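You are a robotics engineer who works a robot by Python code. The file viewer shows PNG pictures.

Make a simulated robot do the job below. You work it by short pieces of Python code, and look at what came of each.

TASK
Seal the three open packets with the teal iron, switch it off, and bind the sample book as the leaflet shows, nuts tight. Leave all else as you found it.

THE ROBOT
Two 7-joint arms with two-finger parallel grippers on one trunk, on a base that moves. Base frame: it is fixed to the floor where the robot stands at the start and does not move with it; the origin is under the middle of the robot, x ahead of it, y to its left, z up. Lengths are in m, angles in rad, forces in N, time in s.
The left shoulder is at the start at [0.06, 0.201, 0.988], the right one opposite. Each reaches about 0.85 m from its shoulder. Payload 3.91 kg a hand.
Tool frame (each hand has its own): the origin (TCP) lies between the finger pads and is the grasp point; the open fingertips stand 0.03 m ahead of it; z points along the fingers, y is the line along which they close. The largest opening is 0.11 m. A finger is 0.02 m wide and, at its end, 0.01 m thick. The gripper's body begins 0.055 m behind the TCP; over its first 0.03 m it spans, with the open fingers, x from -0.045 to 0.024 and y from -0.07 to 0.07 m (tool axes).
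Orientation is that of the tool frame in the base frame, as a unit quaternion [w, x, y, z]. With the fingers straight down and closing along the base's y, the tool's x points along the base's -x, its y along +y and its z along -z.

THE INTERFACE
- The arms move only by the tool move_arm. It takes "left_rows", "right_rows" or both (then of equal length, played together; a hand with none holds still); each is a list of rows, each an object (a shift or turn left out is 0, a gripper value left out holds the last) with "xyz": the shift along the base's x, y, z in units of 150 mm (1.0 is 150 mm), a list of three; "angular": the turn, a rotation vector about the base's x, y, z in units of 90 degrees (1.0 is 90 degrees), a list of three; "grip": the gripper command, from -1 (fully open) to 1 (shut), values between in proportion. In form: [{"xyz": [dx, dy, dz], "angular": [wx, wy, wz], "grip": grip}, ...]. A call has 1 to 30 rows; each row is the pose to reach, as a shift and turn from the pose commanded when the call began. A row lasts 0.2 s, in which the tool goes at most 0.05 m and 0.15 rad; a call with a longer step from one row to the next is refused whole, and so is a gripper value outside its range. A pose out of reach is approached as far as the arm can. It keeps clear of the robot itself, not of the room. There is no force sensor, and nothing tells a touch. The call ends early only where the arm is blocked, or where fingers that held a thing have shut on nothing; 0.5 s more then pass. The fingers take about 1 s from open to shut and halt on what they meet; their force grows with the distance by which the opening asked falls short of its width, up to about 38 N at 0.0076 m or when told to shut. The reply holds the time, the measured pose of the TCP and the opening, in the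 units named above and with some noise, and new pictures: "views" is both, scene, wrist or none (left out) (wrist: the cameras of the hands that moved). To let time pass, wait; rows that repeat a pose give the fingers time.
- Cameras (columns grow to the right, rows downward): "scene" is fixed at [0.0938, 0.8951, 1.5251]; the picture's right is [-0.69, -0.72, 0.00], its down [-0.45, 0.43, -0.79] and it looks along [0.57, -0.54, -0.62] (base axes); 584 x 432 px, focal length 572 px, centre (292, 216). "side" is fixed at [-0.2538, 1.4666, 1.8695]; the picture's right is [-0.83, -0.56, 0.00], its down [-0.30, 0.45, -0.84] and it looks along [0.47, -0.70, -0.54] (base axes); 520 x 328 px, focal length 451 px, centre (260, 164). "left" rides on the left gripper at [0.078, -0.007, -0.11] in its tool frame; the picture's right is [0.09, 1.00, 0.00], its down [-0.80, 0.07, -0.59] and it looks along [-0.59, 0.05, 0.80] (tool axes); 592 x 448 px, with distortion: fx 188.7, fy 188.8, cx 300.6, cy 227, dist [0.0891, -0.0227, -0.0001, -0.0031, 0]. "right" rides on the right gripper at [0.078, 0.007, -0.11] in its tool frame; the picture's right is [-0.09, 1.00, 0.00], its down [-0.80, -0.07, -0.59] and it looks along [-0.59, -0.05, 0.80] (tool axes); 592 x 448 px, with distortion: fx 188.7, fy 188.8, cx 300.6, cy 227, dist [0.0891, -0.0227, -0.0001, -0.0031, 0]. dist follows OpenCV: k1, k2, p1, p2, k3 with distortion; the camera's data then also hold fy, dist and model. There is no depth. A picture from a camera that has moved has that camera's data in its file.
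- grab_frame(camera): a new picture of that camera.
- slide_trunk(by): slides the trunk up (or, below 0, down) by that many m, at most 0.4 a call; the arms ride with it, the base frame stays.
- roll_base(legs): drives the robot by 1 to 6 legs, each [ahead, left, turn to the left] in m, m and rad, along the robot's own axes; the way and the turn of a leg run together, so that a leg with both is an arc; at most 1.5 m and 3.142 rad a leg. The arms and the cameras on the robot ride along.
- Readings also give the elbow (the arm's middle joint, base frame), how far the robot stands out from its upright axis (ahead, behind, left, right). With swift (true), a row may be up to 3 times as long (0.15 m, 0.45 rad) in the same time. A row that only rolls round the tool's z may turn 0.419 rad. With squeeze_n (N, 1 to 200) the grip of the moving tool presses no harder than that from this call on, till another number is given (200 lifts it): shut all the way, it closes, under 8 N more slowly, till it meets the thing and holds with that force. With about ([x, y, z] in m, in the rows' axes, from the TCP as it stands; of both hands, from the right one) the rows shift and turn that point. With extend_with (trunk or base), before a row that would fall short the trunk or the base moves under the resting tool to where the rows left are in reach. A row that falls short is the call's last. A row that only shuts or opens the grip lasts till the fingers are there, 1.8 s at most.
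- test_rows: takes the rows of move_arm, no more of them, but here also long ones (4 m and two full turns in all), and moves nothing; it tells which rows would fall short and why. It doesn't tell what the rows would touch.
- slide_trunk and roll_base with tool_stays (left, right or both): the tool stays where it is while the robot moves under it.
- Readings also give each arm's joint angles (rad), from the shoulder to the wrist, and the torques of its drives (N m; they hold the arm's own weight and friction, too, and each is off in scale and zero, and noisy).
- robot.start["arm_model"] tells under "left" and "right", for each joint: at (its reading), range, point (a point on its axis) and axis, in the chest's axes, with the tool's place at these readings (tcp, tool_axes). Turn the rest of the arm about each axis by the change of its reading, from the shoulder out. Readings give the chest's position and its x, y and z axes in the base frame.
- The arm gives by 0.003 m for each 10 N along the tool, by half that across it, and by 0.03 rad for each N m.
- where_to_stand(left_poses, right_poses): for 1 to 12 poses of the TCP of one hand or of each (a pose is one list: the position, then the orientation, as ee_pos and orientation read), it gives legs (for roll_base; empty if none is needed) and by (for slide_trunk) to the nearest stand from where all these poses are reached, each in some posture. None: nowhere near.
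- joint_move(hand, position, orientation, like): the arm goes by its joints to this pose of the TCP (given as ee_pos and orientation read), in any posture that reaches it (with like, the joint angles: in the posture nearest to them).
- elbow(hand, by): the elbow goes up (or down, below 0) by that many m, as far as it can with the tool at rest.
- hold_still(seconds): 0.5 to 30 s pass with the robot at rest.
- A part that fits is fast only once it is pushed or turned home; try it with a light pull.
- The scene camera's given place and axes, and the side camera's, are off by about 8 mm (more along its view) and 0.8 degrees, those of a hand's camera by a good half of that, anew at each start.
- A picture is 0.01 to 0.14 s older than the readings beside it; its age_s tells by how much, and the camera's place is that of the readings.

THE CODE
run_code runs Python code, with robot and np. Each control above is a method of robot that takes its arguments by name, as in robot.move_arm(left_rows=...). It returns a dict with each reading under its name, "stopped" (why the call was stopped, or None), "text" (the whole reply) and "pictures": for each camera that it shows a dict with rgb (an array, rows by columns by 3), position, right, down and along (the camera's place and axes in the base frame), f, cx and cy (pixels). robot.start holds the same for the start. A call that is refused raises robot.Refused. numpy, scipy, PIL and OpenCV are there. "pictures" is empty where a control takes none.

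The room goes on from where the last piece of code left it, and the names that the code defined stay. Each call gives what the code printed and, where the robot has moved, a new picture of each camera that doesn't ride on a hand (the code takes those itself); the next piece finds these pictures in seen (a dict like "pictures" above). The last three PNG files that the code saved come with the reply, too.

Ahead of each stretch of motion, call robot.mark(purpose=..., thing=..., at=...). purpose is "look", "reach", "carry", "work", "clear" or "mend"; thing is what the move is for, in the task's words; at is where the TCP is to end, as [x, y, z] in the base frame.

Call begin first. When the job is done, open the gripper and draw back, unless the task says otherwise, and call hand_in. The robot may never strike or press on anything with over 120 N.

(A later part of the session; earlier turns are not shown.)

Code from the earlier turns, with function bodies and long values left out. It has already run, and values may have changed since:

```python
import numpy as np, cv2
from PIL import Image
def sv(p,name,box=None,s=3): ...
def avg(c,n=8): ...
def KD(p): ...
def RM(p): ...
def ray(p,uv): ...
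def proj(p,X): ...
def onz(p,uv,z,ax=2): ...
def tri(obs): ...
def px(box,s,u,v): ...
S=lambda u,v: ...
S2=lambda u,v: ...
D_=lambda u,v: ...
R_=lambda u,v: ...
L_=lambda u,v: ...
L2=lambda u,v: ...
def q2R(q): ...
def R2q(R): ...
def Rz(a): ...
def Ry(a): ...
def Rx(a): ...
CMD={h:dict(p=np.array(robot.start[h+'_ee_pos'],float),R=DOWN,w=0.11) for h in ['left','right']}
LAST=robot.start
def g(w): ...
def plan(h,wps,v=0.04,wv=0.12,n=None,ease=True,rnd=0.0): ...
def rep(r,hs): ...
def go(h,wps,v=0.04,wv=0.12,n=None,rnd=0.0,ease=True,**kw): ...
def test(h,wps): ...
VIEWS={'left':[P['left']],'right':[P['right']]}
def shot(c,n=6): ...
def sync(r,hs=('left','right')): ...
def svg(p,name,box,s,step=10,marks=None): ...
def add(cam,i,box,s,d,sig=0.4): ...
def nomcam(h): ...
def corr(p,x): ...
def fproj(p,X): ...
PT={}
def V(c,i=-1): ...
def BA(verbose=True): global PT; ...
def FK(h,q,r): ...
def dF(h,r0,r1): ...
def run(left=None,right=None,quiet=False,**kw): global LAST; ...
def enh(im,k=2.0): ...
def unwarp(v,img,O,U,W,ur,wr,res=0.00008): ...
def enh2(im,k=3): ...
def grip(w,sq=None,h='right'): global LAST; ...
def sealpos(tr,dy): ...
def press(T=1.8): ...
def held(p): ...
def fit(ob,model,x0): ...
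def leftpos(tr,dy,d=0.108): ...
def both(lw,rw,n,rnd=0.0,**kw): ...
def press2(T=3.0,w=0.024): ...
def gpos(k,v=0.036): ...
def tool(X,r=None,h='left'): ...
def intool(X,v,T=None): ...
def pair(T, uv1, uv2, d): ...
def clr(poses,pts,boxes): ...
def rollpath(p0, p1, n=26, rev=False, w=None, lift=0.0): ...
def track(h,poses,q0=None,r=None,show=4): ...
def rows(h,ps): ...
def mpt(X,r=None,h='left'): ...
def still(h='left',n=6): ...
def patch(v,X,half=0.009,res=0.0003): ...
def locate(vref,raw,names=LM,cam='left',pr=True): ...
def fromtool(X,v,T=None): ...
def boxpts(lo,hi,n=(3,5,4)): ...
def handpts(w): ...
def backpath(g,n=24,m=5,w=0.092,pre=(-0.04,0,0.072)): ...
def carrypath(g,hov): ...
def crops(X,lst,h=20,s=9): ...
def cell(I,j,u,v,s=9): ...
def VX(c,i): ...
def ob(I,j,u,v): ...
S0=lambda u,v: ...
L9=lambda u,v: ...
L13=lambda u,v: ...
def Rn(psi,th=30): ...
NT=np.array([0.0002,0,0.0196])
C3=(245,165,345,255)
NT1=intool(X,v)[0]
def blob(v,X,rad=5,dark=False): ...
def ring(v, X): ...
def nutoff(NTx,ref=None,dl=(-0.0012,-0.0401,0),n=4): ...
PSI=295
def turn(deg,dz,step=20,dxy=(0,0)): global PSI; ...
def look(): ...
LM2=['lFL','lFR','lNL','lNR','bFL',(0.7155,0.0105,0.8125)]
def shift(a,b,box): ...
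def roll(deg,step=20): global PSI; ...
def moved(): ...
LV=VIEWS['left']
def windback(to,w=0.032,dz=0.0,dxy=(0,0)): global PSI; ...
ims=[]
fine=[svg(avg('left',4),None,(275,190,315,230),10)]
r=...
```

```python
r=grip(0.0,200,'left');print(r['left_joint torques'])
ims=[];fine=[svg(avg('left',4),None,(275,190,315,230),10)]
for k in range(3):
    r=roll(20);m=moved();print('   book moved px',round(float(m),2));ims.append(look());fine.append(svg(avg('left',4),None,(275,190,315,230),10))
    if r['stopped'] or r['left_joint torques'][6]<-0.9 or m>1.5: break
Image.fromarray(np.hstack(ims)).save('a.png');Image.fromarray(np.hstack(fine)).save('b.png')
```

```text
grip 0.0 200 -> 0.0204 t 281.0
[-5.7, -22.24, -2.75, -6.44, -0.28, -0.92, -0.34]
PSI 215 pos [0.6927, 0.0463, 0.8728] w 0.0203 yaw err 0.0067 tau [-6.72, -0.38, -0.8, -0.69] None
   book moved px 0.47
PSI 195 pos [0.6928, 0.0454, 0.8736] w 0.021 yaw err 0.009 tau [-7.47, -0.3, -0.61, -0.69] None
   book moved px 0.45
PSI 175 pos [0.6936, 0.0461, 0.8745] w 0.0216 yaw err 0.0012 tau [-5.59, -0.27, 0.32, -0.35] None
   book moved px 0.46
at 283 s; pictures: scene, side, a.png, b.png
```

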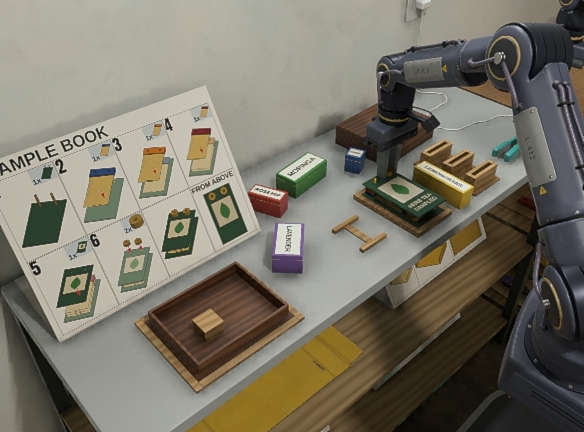

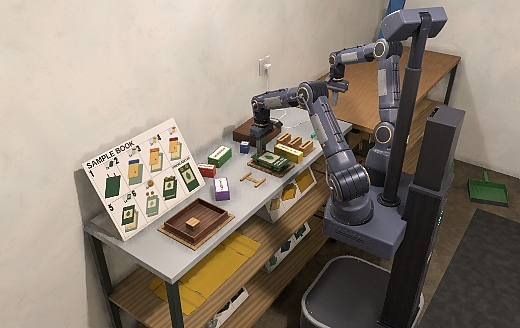

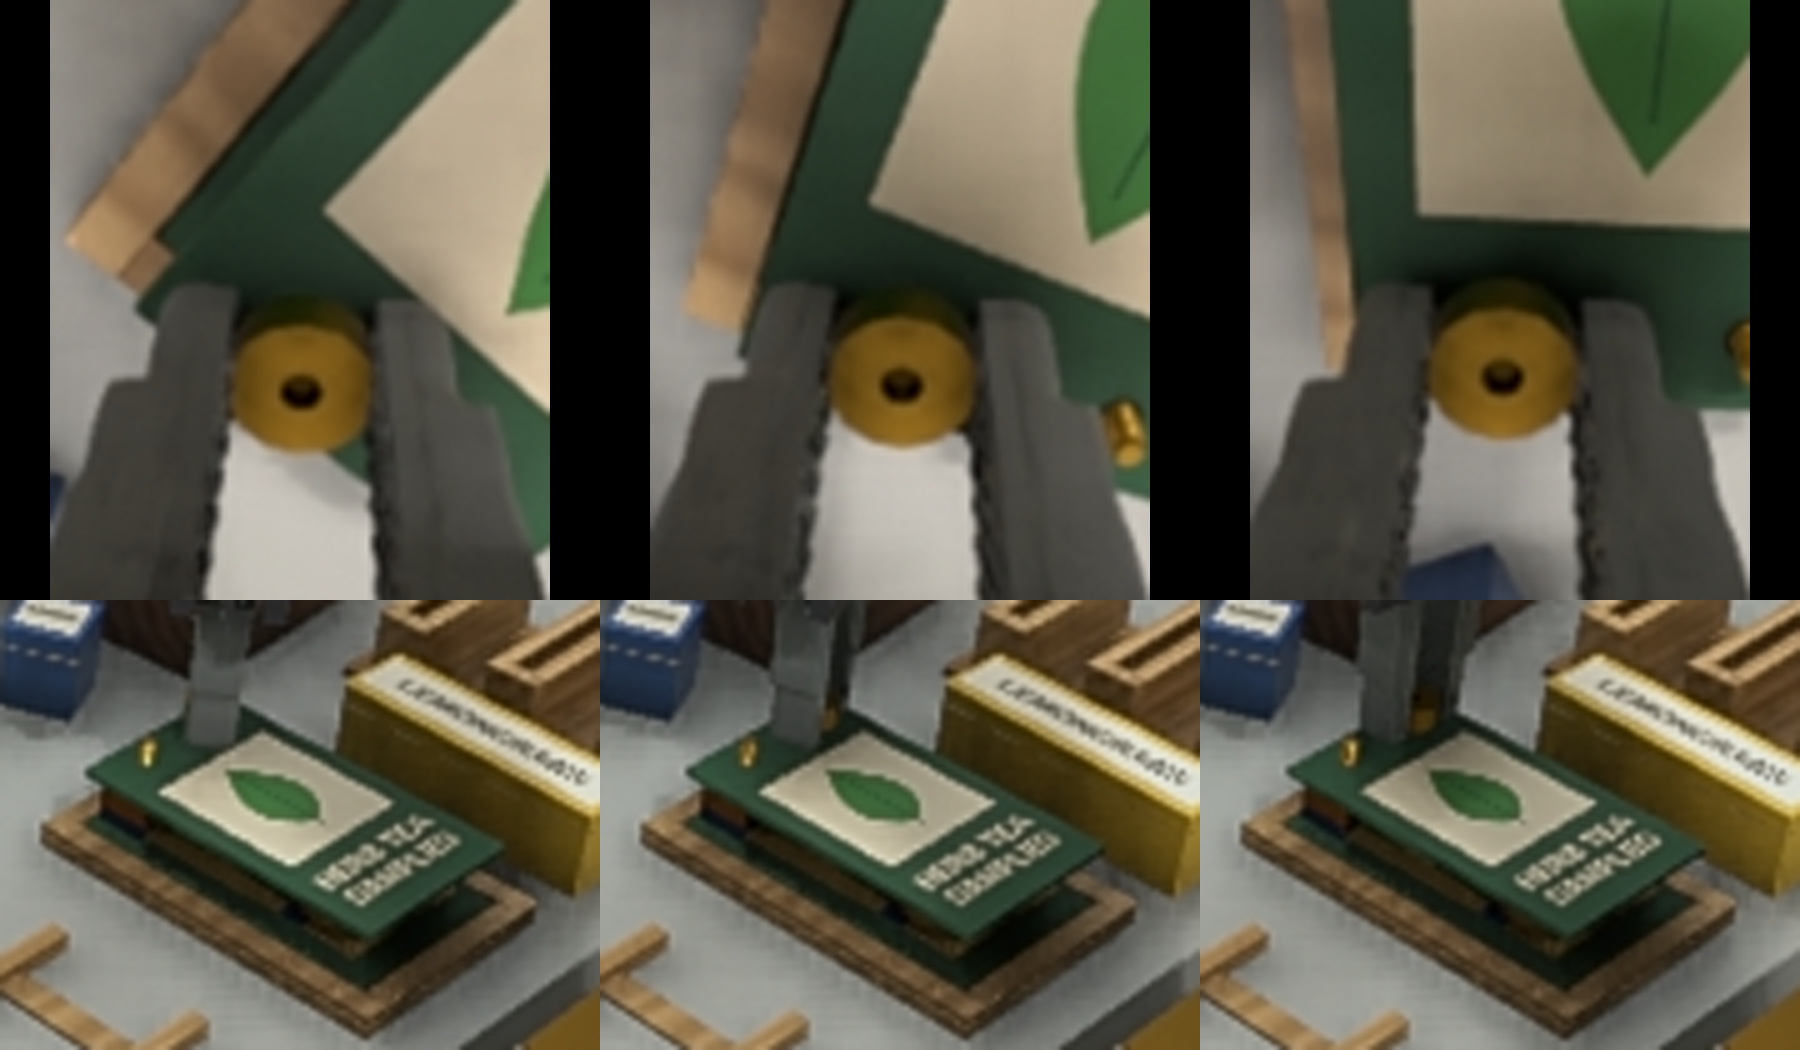

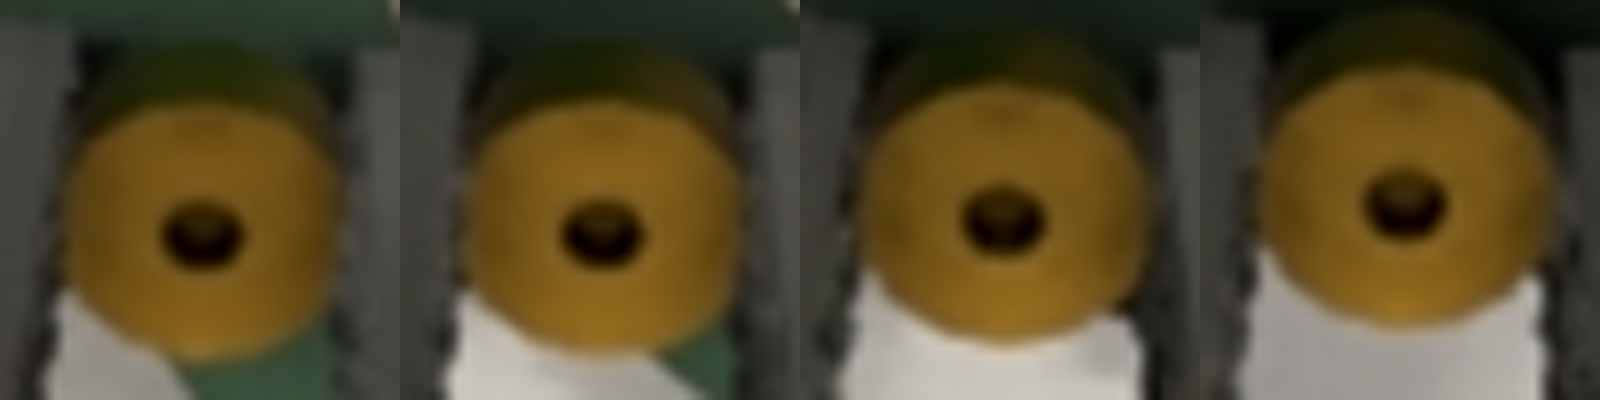

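```python
def prism_d(X,poly,top):
    P=np.array(poly,np.float32)*1000
    d=np.array([max(0,-cv2.pointPolygonTest(P.reshape(-1,1,2),(float(x[0]*1000),float(x[1]*1000)),True))/1000 for x in X])
    return np.hypot(d,np.maximum(0,X[:,2]-top)).min()
def leaf_d(X):
    a=np.array([0.7725,0.8035]);b=np.array([0.9204,1.0667]);t=np.clip((X[:,[0,2]]-a)@(b-a)/((b-a)@(b-a)),0,1)
    d=np.linalg.norm(X[:,[0,2]]-a-t[:,None]*(b-a),axis=1);return np.hypot(np.maximum(0,d-0.012),np.maximum(0,0.336-X[:,1])).min()
ROSE=[(0.79,0.247),(0.861,0.277),(0.846,0.311),(0.776,0.281)];MOR=[(0.818,0.10),(0.872,0.107),(0.859,0.222),(0.804,0.212)]
def hp2(w):
    return np.vstack([boxpts([-.010,s*w/2,0.005],[.010,s*(w/2+.010),.029],(3,2,4)) for s in(-1,1)]+[boxpts([-.011,s*w/2,-.055],[.011,s*(w/2+.015),.005],(3,2,10)) for s in(-1,1)]+[boxpts([-.025,-.06,-.11],[.025,.06,-.055],(4,11,6)),boxpts([-.046,-.02,-.12],[-.02,.025,-.055],(3,4,4)),boxpts([-.05,-.05,-.25],[.05,.05,-.11],(5,5,8)),boxpts([.06,-.025,-.14],[.10,.012,-.095],(4,4,4))])
def allclr(poses,pts):
    o=dict(rose=[],mor=[],leaf=[],wall=[])
    for p,R,*_ in poses:
        X=p+R.apply(pts);o['rose'].append(prism_d(X,ROSE,0.846));o['mor'].append(prism_d(X,MOR,0.846));o['leaf'].append(leaf_d(X));o['wall'].append(0.966-X[:,0].max())
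    return {k:(round(float(min(x)),4),int(np.argmin(x))) for k,x in o.items()}
N2=np.array([0.910,0.2885,0.8146]);print(onz(V('left',24),px((0,0),2,47,529),0.8146))
for psi in (25,35,45,55):
    print(psi,allclr([(N2-Rn(psi).apply(NT)+[0,0,dz],Rn(psi)) for dz in (0,0.02,0.04,0.07)],hp2(0.038)))
```

```text
[0.9118 0.2853 0.8146]
25 {'rose': (0.0101, 0), 'mor': (0.0161, 0), 'leaf': (0.0, 3), 'wall': (0.0245, 0)}
35 {'rose': (0.0108, 0), 'mor': (0.0104, 0), 'leaf': (0.0074, 3), 'wall': (0.0253, 0)}
45 {'rose': (0.0073, 0), 'mor': (0.0117, 0), 'leaf': (0.0092, 3), 'wall': (0.0248, 0)}
55 {'rose': (0.0055, 0), 'mor': (0.012, 0), 'leaf': (0.0093, 3), 'wall': (0.0159, 0)}
at 283 s; pictures: none, as the robot has not moved
```

```python
N2=np.array([0.9105,0.287,0.8146]);R3=Rn(40);g2=N2-R3.apply(NT)
for dz in (0,0.013,0.026,0.04,0.055): print(dz,allclr([(g2+[0,0,dz],R3)],hp2(0.038)))
p0=CMD['left']['p'].copy();w0=CMD['left']['w'];CMD['left']['w']=0.038
pre2=g2+[0.002,-0.0015,0.024]
path=plan('left',[(p0+[0.002,0,0.03],Rn(165,2),0.038),((0.83,0.19,0.915),Rn(65,26),0.038),(pre2+[-0.010,-0.022,0.036],R3,0.038),(pre2,R3,0.038)],v=0.022,wv=0.14,rnd=0.6)
print(len(path),allclr(path,hp2(0.038)))
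print(robot.test_rows(left_rows=rows('left',path+[(g2+[0.004,0,0],R3,0.038)]))['text']);track('left',path,show=5)
CMD['left']['w']=w0
```

```text
0 {'rose': (0.0088, 0), 'mor': (0.0127, 0), 'leaf': (0.0207, 0), 'wall': (0.0255, 0)}
0.013 {'rose': (0.0151, 0), 'mor': (0.0244, 0), 'leaf': (0.0179, 0), 'wall': (0.0255, 0)}
0.026 {'rose': (0.0216, 0), 'mor': (0.0369, 0), 'leaf': (0.0156, 0), 'wall': (0.0255, 0)}
0.04 {'rose': (0.0282, 0), 'mor': (0.0507, 0), 'leaf': (0.0133, 0), 'wall': (0.0255, 0)}
0.055 {'rose': (0.0376, 0), 'mor': (0.0656, 0), 'leaf': (0.0132, 0), 'wall': (0.0255, 0)}
22 {'rose': (0.021, 18), 'mor': (0.0318, 16), 'leaf': (0.0183, 21), 'wall': (0.0235, 21)}
every row is in reach
5 [-0.57  1.15 -0.47  0.82 -0.01  1.44 -0.35] elbow [0.448 0.143 1.177] wrist [0.739 0.053 1.108] 0.0
10 [-0.46  1.25 -0.45  0.57 -0.21  1.53 -1.04] elbow [0.476 0.154 1.139] wrist [0.775 0.072 1.105] 0.0
15 [-0.38  1.27 -0.43  0.51 -0.38  1.39 -1.74] elbow [0.489 0.174 1.126] wrist [0.793 0.11  1.098] 0.0
20 [-0.19  1.31 -0.36  0.42 -0.41  1.11 -2.24] elbow [0.51  0.224 1.093] wrist [0.819 0.197 1.06 ] 0.0
22 [-0.14  1.37 -0.35  0.36 -0.4   1.09 -2.26] elbow [0.517 0.232 1.07 ] wrist [0.826 0.213 1.033] 0.0
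at 283 s; pictures: scene, side
```

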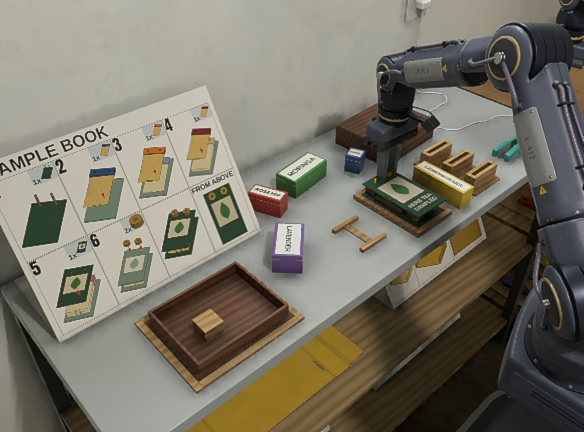

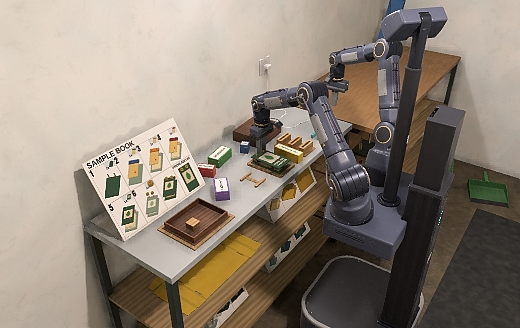

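```python
robot.mark(purpose='clear',thing='first nut',at=list(p0+[0,0,0.03]))
grip(0.036,None,'left');CMD['left']['w']=0.036
path=[(p,R,0.036) for p,R,w in path]
robot.mark(purpose='reach',thing='second nut',at=list(g2))
r=run(left=path)
pl=shot('left');sv(pl,'a.png',None,2)
ps=shot('scene');sv(ps,'b.png',(350,160,455,240),9)
sv(pl,'c.png',C3,8)
```

```text
grip 0.036 None -> 0.0357 t 283.7
t 288.5 stopped None
left cmd [0.9049 0.2791 0.8555] meas [0.904  0.2811 0.8545] rot err [ 0.0009  0.0009 -0.0006] w 0.0357
   q [-0.154  1.295 -0.297  0.497 -0.485  1.035 -2.217] tau [ -9.24 -26.75  -0.5   -6.96  -0.41  -0.45  -0.06]
left view 29 [0.9102 0.2941 0.9891]
scene view 17 [0.0938 0.8951 1.5251]
at 289 s; pictures: scene, side, a.png, b.png, c.png
```

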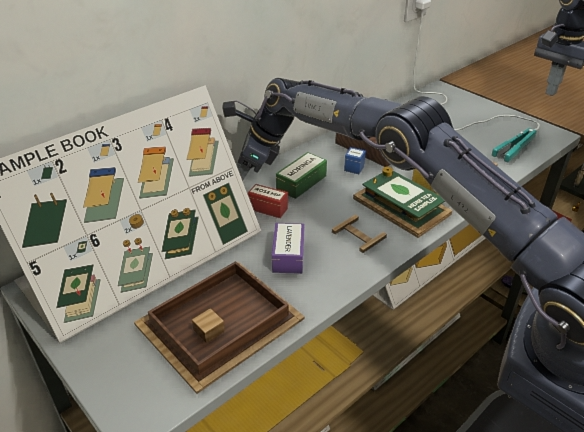

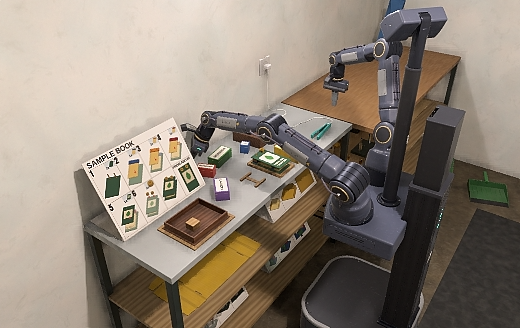

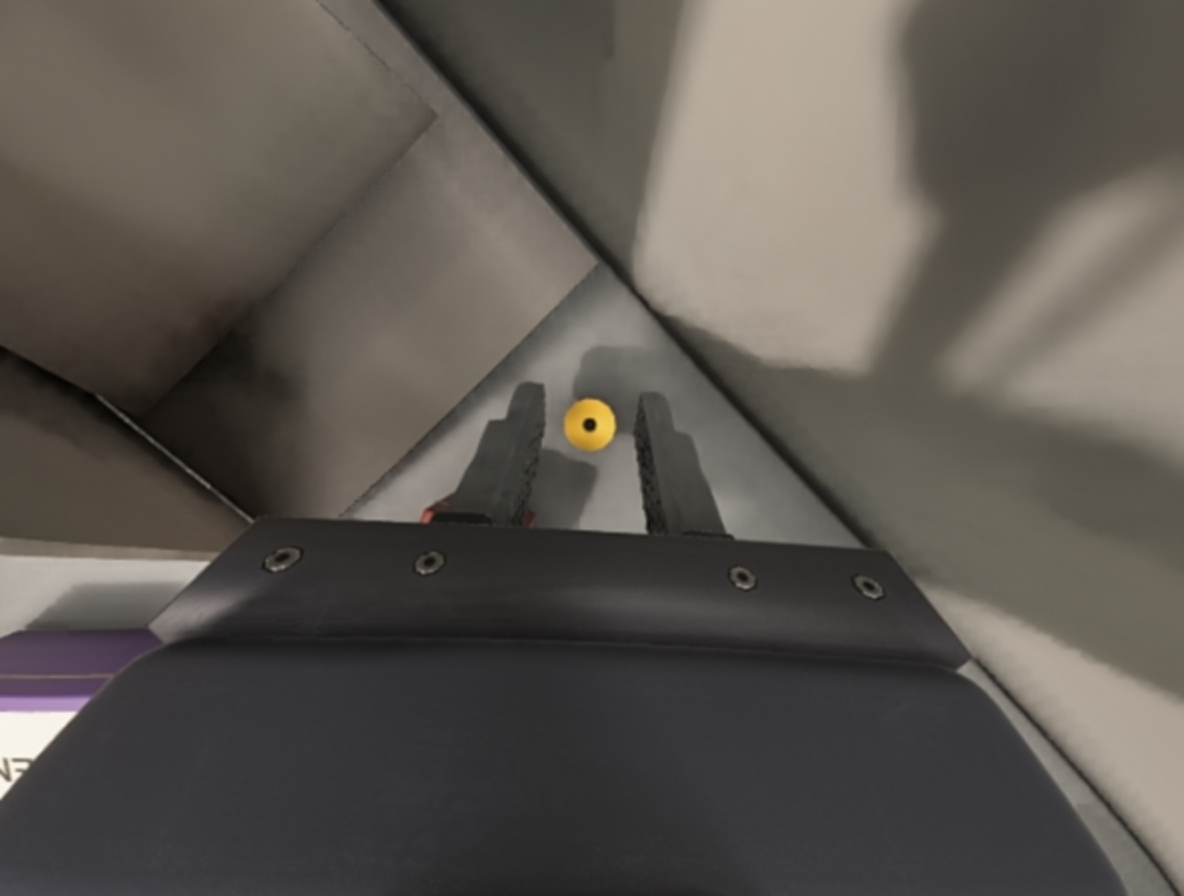

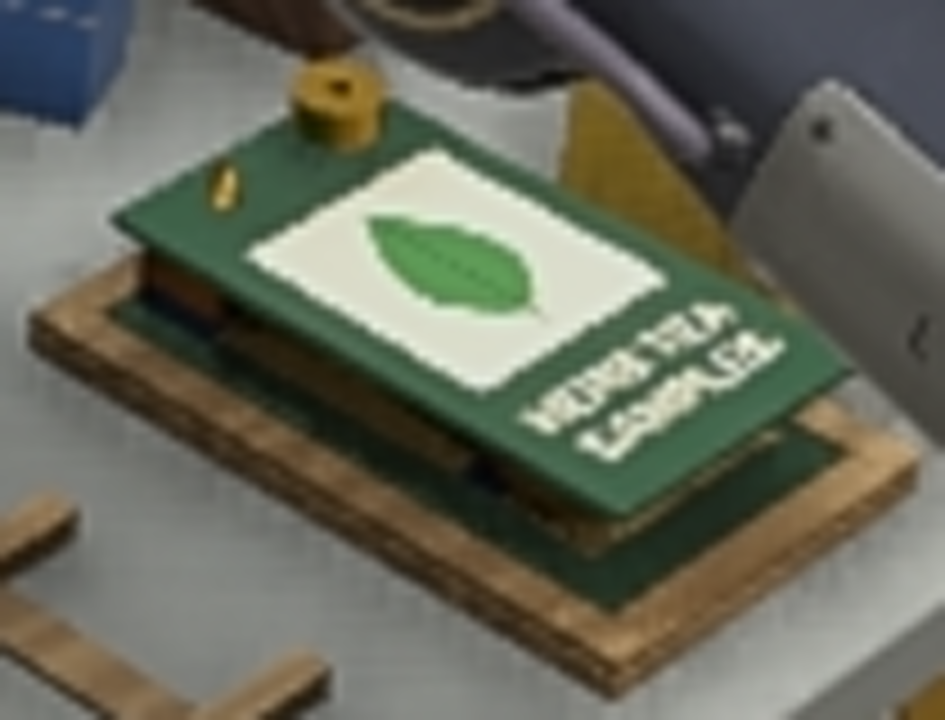

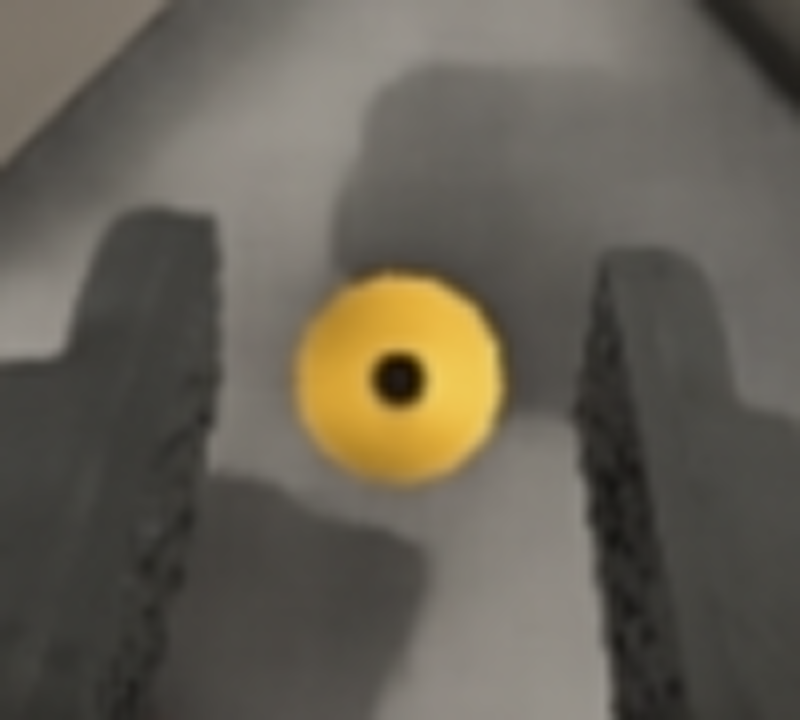

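```python
v=V('left',29)
X=onz(v,px(C3,8,399,380),0.8146);d=X-fromtool(NT,v)[0];print(X,d)
assert np.abs(d[:2]).max()<0.005
p0=CMD['left']['p'].copy();r0=LAST
g2c=p0+[d[0]+0.0004,d[1]+0.0003,-0.0228]
r=go('left',[(g2c,R3,0.036)],n=4)
print(dF('left',r0,r))
i1=svg(avg('left',3),None,C3,6)
r=grip(0.0,20,'left')
pl=shot('left');i2=svg(pl,None,C3,6)
Image.fromarray(np.hstack([i1,i2])).save('a.png')
v=V('left');u,rad=ring(v,fromtool(NT1,v)[0]);X=onz(v,u,0.8146);NT2=intool(X,v)[0];print(u,rad,X,NT2)
```

```text
[0.9104 0.2861 0.8146] [-0.0018 -0.0014 -0.0231]
t 289.7 stopped None
left cmd [0.9034 0.278  0.8327] meas [0.9008 0.2783 0.8321] rot err [0.002  0.0034 0.0001] w 0.0357
   q [-0.154  1.306 -0.305  0.548 -0.494  0.979 -2.182] tau [ -9.94 -26.03  -0.6   -6.81  -0.37  -0.42  -0.07]
[ 0.072  -0.9121 -0.5672]
  grip 0.0 20 -> 0.0221 t 291.1
left view 30 [0.9073 0.2938 0.9669]
[295.0358 209.5227] 14.970235614663482 [0.91   0.287  0.8146] [ 0.0001 -0.0001  0.0206]
at 291 s; pictures: scene, side, a.png
```

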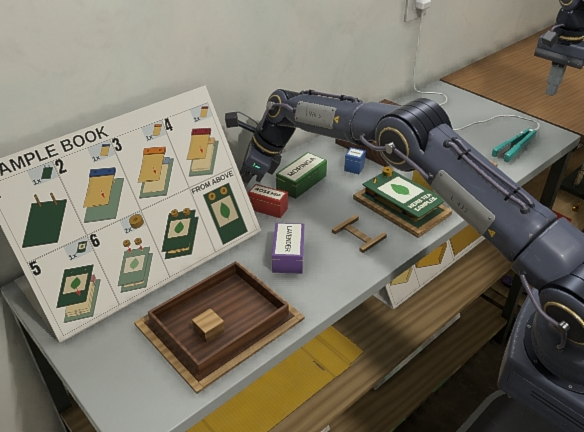

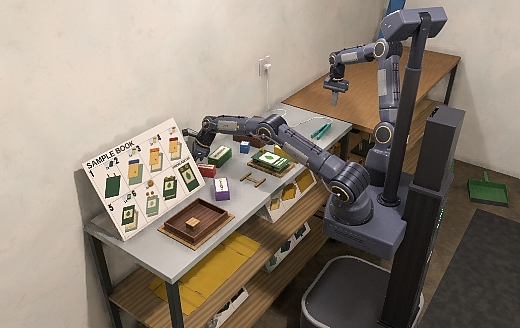

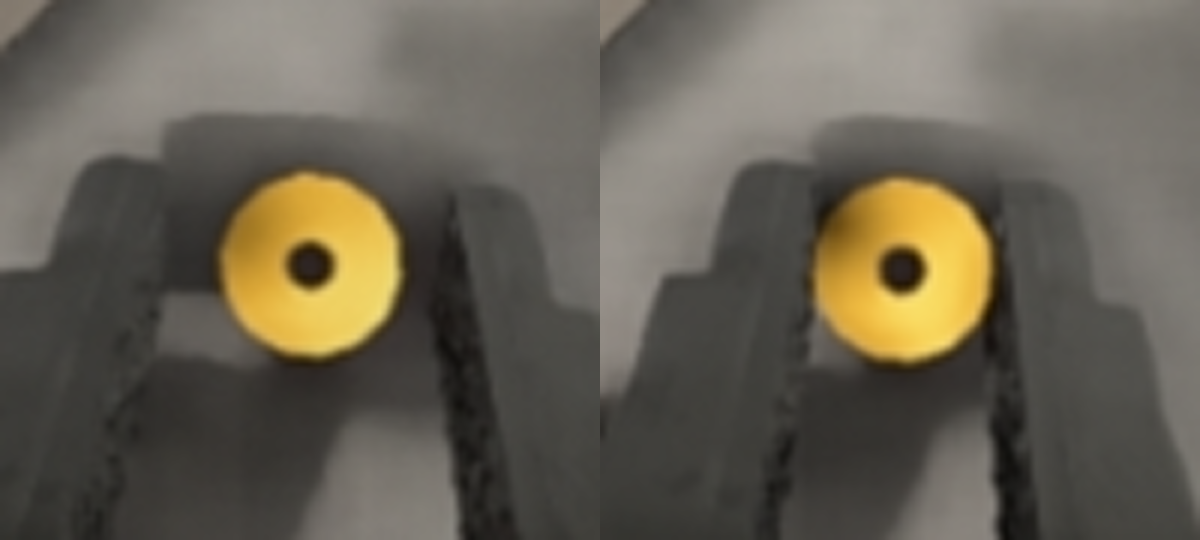

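```python
R4=Rn(88);TL_=PT['tL'].copy();TR_=PT['tR'].copy()
hov=TL_+[0,0,0.0146+0.004]-R4.apply(NT2)+[0.0015,-0.0022,0]
p0=CMD['left']['p'].copy()
path=plan('left',[(p0+[0,-0.002,0.028],R3),(p0+[-0.010,-0.024,0.064],R3),((0.82,0.19,0.912),Rn(58)),(hov+[0.012,0.008,0.014],Rn(86)),(hov,R4)],v=0.028,wv=0.12,rnd=0.5)
t=robot.test_rows(left_rows=rows('left',path))['text'];c=allclr(path,np.vstack([hp2(0.023),boxpts([-.018,-.012,.015],[.011,.012,.038])]));print(len(path),t,c)
if t.startswith('every') and min(x[0] for x in c.values())>0.009:
    robot.mark(purpose='carry',thing='second nut',at=list(hov-[0,0,0.013]))
    r=run(left=path);rA=r
    pl=shot('left');sv(pl,'a.png',(225,135,365,275),7)
    ps=shot('scene');sv(ps,'b.png',(345,145,415,205),13)
```

```text
14 every row is in reach {'rose': (0.0168, 0), 'mor': (0.0166, 4), 'leaf': (0.0212, 0), 'wall': (0.0249, 0)}
t 294.4 stopped None
left cmd [0.6948 0.075  0.8889] meas [0.6945 0.0758 0.8901] rot err [-0.0014  0.002   0.0003] w 0.0221
   q [-0.757  1.18  -0.501  1.    -0.316  1.433 -1.049] tau [ -6.94 -22.94  -1.28  -6.31  -0.44   0.42  -0.17]
left view 31 [0.6873 0.0891 1.0243]
scene view 18 [0.0938 0.8951 1.5251]
at 294 s; pictures: scene, side, a.png, b.png
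```

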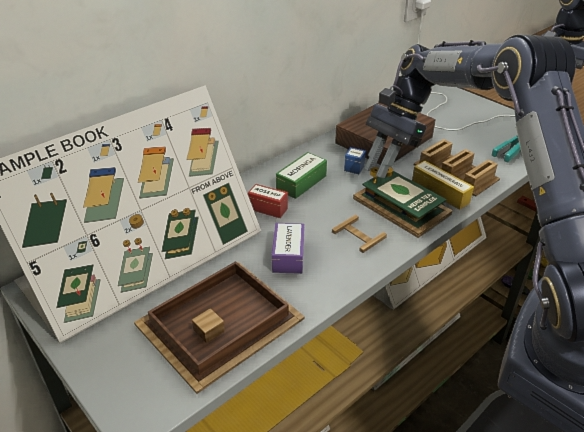

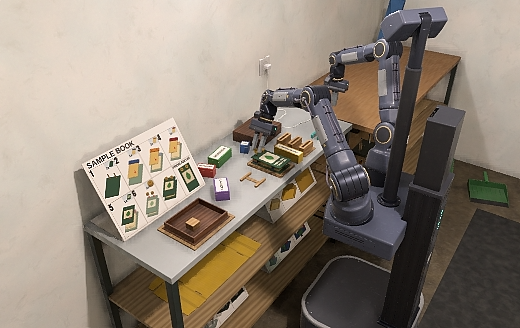

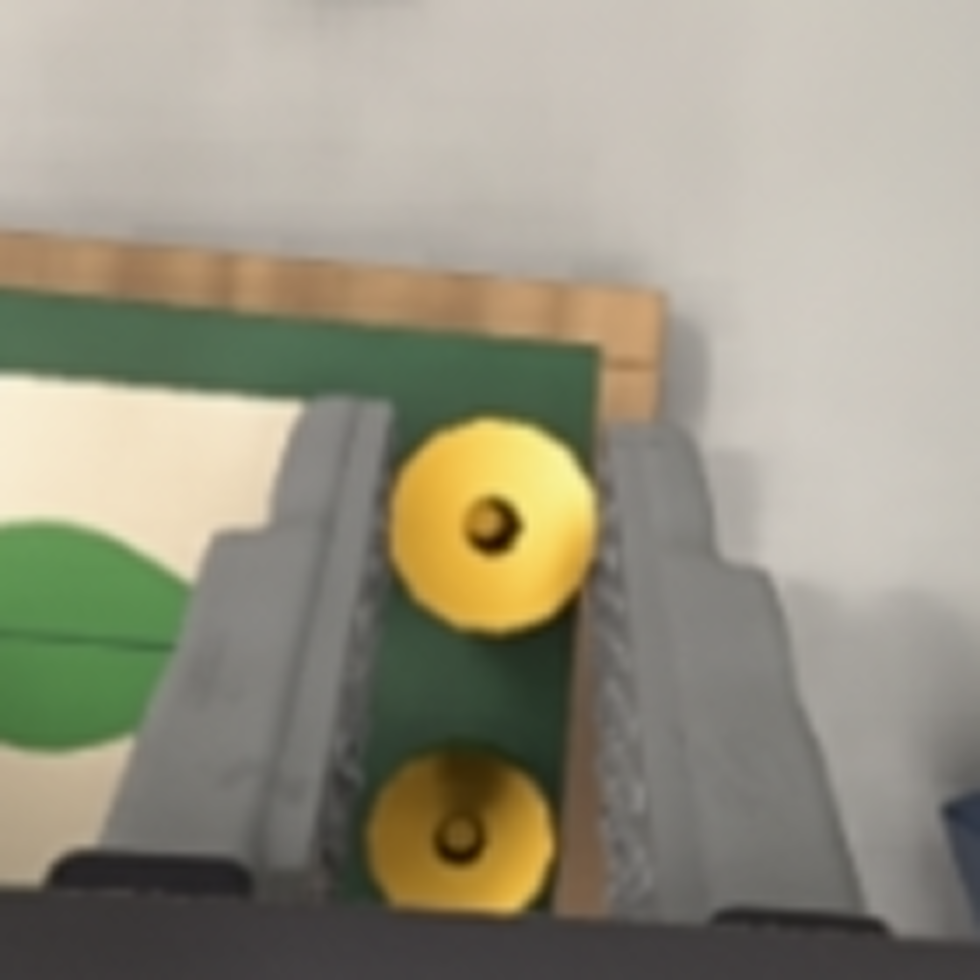

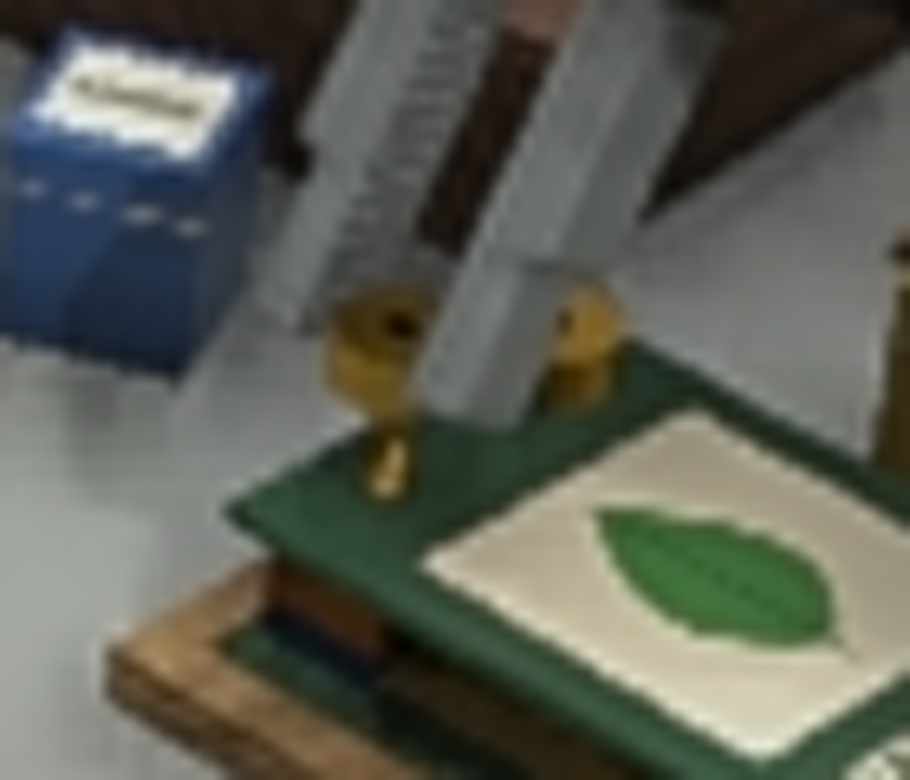

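```python
p0=CMD['left']['p'].copy()
r=go('left',[((p0[0]-0.0002,p0[1],0.8752),R4)],n=5);print(dF('left',rA,r))
pl=shot('left');sv(pl,'a.png',(225,135,365,275),6)
ps=shot('scene');sv(ps,'b.png',(345,145,415,205),12)
```

```text
t 295.6 stopped None
left cmd [0.6946 0.075  0.8752] meas [0.6934 0.0779 0.8763] rot err [-0.0014  0.002   0.0003] w 0.0221
   q [-0.75   1.196 -0.497  1.012 -0.316  1.407 -1.038] tau [ -7.35 -21.97  -1.11  -5.17  -0.32  -0.01  -0.05]
[-1.2298 -0.3393 -1.8047]
left view 32 [0.6878 0.09   1.011 ]
scene view 19 [0.0938 0.8951 1.5251]
at 296 s; pictures: scene, side, a.png, b.png
```

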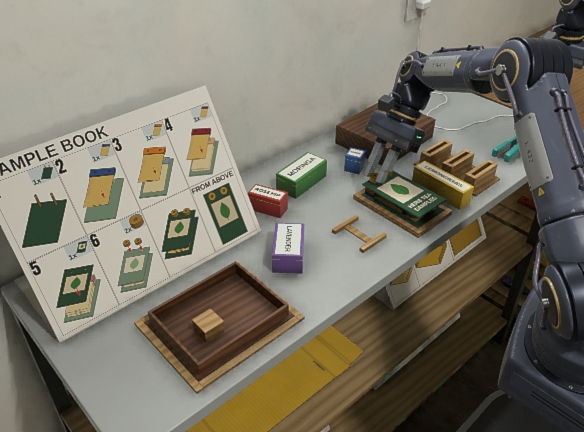

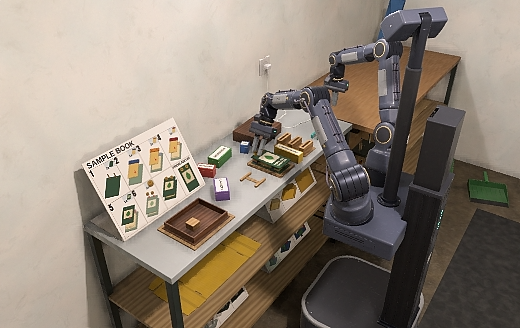

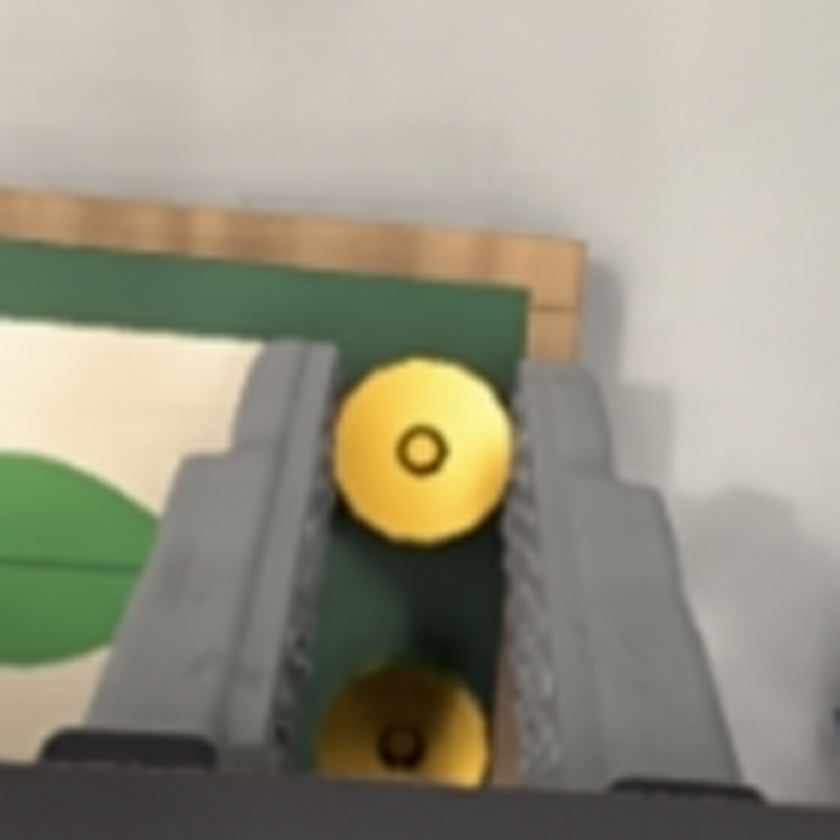

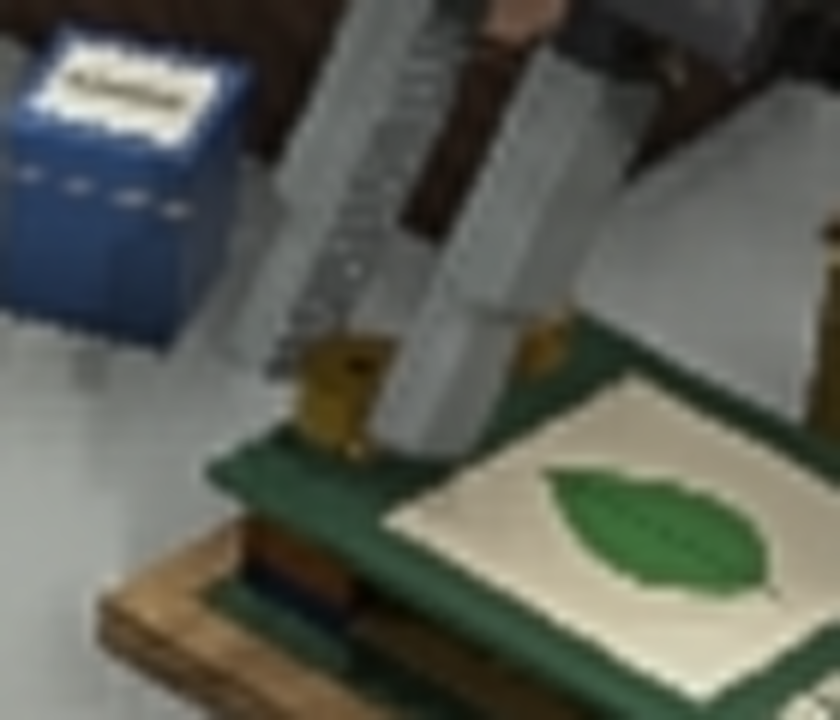

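```python
top=np.array([0.6955,0.0857,0.889])
robot.mark(purpose='reach',thing='second nut',at=list(top-[0,0,0.0145]))
grip(0.034,None,'left')
pa=plan('left',[(top,Rn(100,0),0.034)],v=0.02,wv=0.143,ease=False)
pb=[(top,Rn(a,0),0.034) for a in np.linspace(100,302,10)[1:]]
pc=[(top+[0,0,z],Rn(a,0),0.034) for z,a in ((-0.006,310),(-0.012,317),(-0.0145,318))]
path=pa+pb+pc
def nut1_d(poses,w):
    pts=np.vstack([boxpts([-.010,s*w/2,0.0],[.010,s*(w/2+.0115),.029],(9,6,8)) for s in(-1,1)]);o=[]
    for p,R,*_ in poses:
        X=p+[-0.002,0.0015,0.001]+R.apply(pts);o.append(np.hypot(np.maximum(0,np.linalg.norm(X[:,:2]-TR_[:2],axis=1)-0.012),np.maximum(0,X[:,2]-0.8557)).min())
    return np.round(o,4)
t=robot.test_rows(left_rows=rows('left',path))['text'];c=nut1_d(path,0.035);print(len(path),t,c)
if t.startswith('every') and c.min()>0.003:
    r=run(left=path);PSI=318;rF=r
    pl=shot('left');svg(pl,'a.png',(225,135,365,275),6)
    ps=shot('scene');sv(ps,'b.png',(345,145,415,205),12)
```

```text
grip 0.034 None -> 0.0341 t 296.4
16 every row is in reach [0.0217 0.0218 0.021  0.0194 0.0123 0.0054 0.0053 0.0053 0.0054 0.0123 0.0194 0.0196 0.0125 0.0079 0.0045 0.004 ]
t 299.9 stopped None
left cmd [0.6955 0.0857 0.8745] meas [0.6932 0.0858 0.8766] rot err [0.0033 0.003  0.0054] w 0.0341
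   q [-0.899  1.243 -1.159  1.236  0.749  1.262  2.304] tau [ -7.43 -20.37  -3.74  -4.34  -0.07  -0.01  -0.17]
left view 33 [0.7557 0.0402 0.9852]
scene view 20 [0.0938 0.8951 1.5251]
at 300 s; pictures: scene, side, a.png, b.png
```

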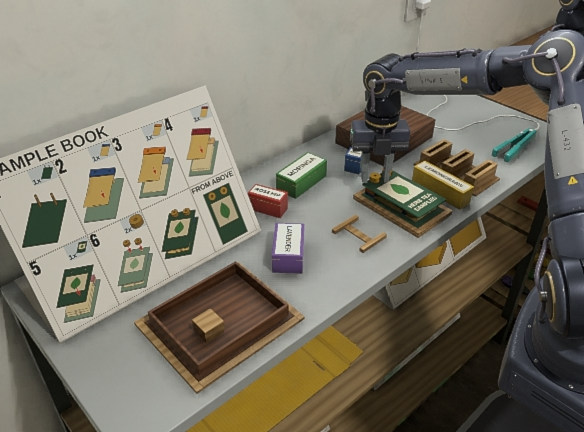

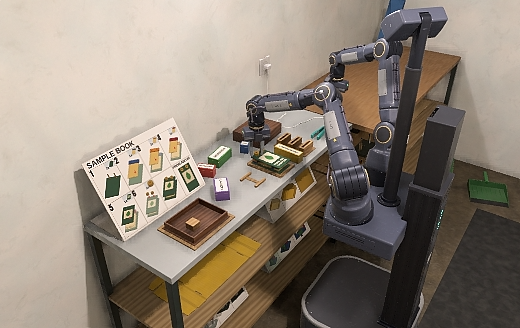

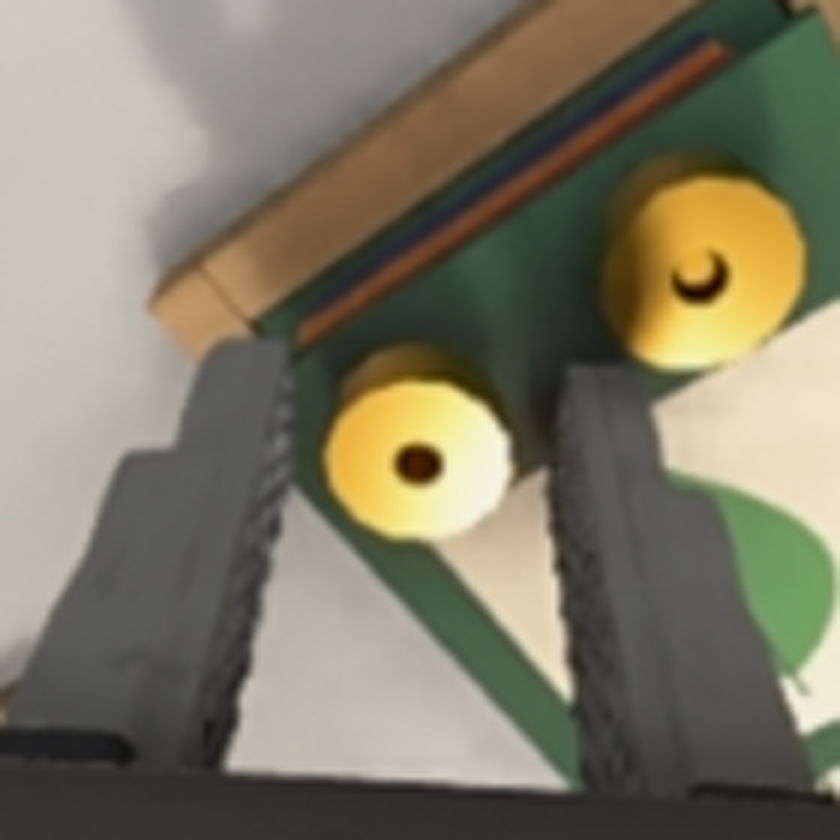

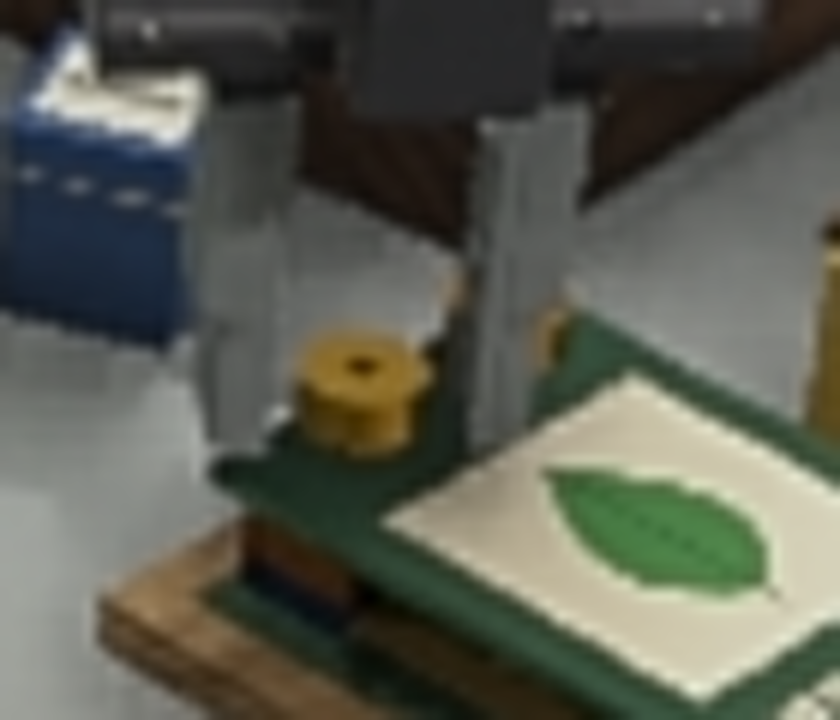

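```python
robot.mark(purpose='work',thing='second nut',at=[0.6958,0.086,0.872])
def hopback(z):
    global PSI,rF
    grip(0.032,None,'left');p=CMD['left']['p'].copy();w=0.032;P=lambda zz:np.array([p[0],p[1],zz])
    path=[(P(p[2]+0.008),Rn(PSI+8,0),w),(P(0.889),Rn(PSI+16,0),w)]+[(P(0.889),Rn(a,0),w) for a in np.linspace(PSI+16,302,12)[1:]]+[(P(z+0.006),Rn(310,0),w),(P(z),Rn(318,0),w)]
    c=nut1_d(path,0.034);assert c.min()>0.003,c
    r=run(left=path);PSI=318;rF=r;return r
def look2(): return np.vstack([svg(avg('left',3),None,(225,135,365,275),4),svg(avg('scene',4),None,(345,150,457,240),5)])
grip(0.0,20,'left')
r=turn(280,-0.0013,step=21,dxy=(0.0003,0.0003));ims=[look2()]
if not r['stopped'] and r['left_joint torques'][6]>-0.25:
    r=hopback(0.8742);ims.append(look2())
    if not r['stopped']:
        grip(0.0,20,'left')
        r=turn(280,-0.001,step=21);ims.append(look2())
Image.fromarray(np.hstack(ims)).save('a.png')
```

```text
grip 0.0 20 -> 0.0222 t 301.3
t 304.6 stopped None
left cmd [0.6958 0.086  0.8732] meas [0.6945 0.0868 0.8745] rot err [ 0.0038  0.0013 -0.0033] w 0.0222
   q [-0.424  0.93  -0.11   1.232 -0.269  1.122 -1.995] tau [ -7.61 -21.59   0.92  -6.74  -0.1   -0.13  -0.11]
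  PSI 38 dF [ 2.6058 -4.7882  2.6228]
  grip 0.032 None -> 0.0321 t 305.5
t 309.0 stopped None
left cmd [0.6958 0.086  0.8742] meas [0.6946 0.0858 0.8741] rot err [0.0033 0.003  0.0029] w 0.0321
   q [-0.892  1.236 -1.141  1.23   0.735  1.255  2.313] tau [ -7.04 -20.14  -3.75  -4.49  -0.02  -0.07  -0.09]
  grip 0.0 20 -> 0.0216 t 310.0
t 313.5 stopped None
left cmd [0.6958 0.086  0.8732] meas [0.6944 0.0881 0.874 ] rot err [ 0.0025  0.0051 -0.0033] w 0.0212
   q [-0.417  0.93  -0.099  1.23  -0.276  1.127 -1.995] tau [ -7.99 -21.44   0.79  -6.82  -0.03  -0.08  -0.02]
  PSI 38 dF [ 1.8584 -5.1598  3.2756]
at 313 s; pictures: scene, side, a.png
```

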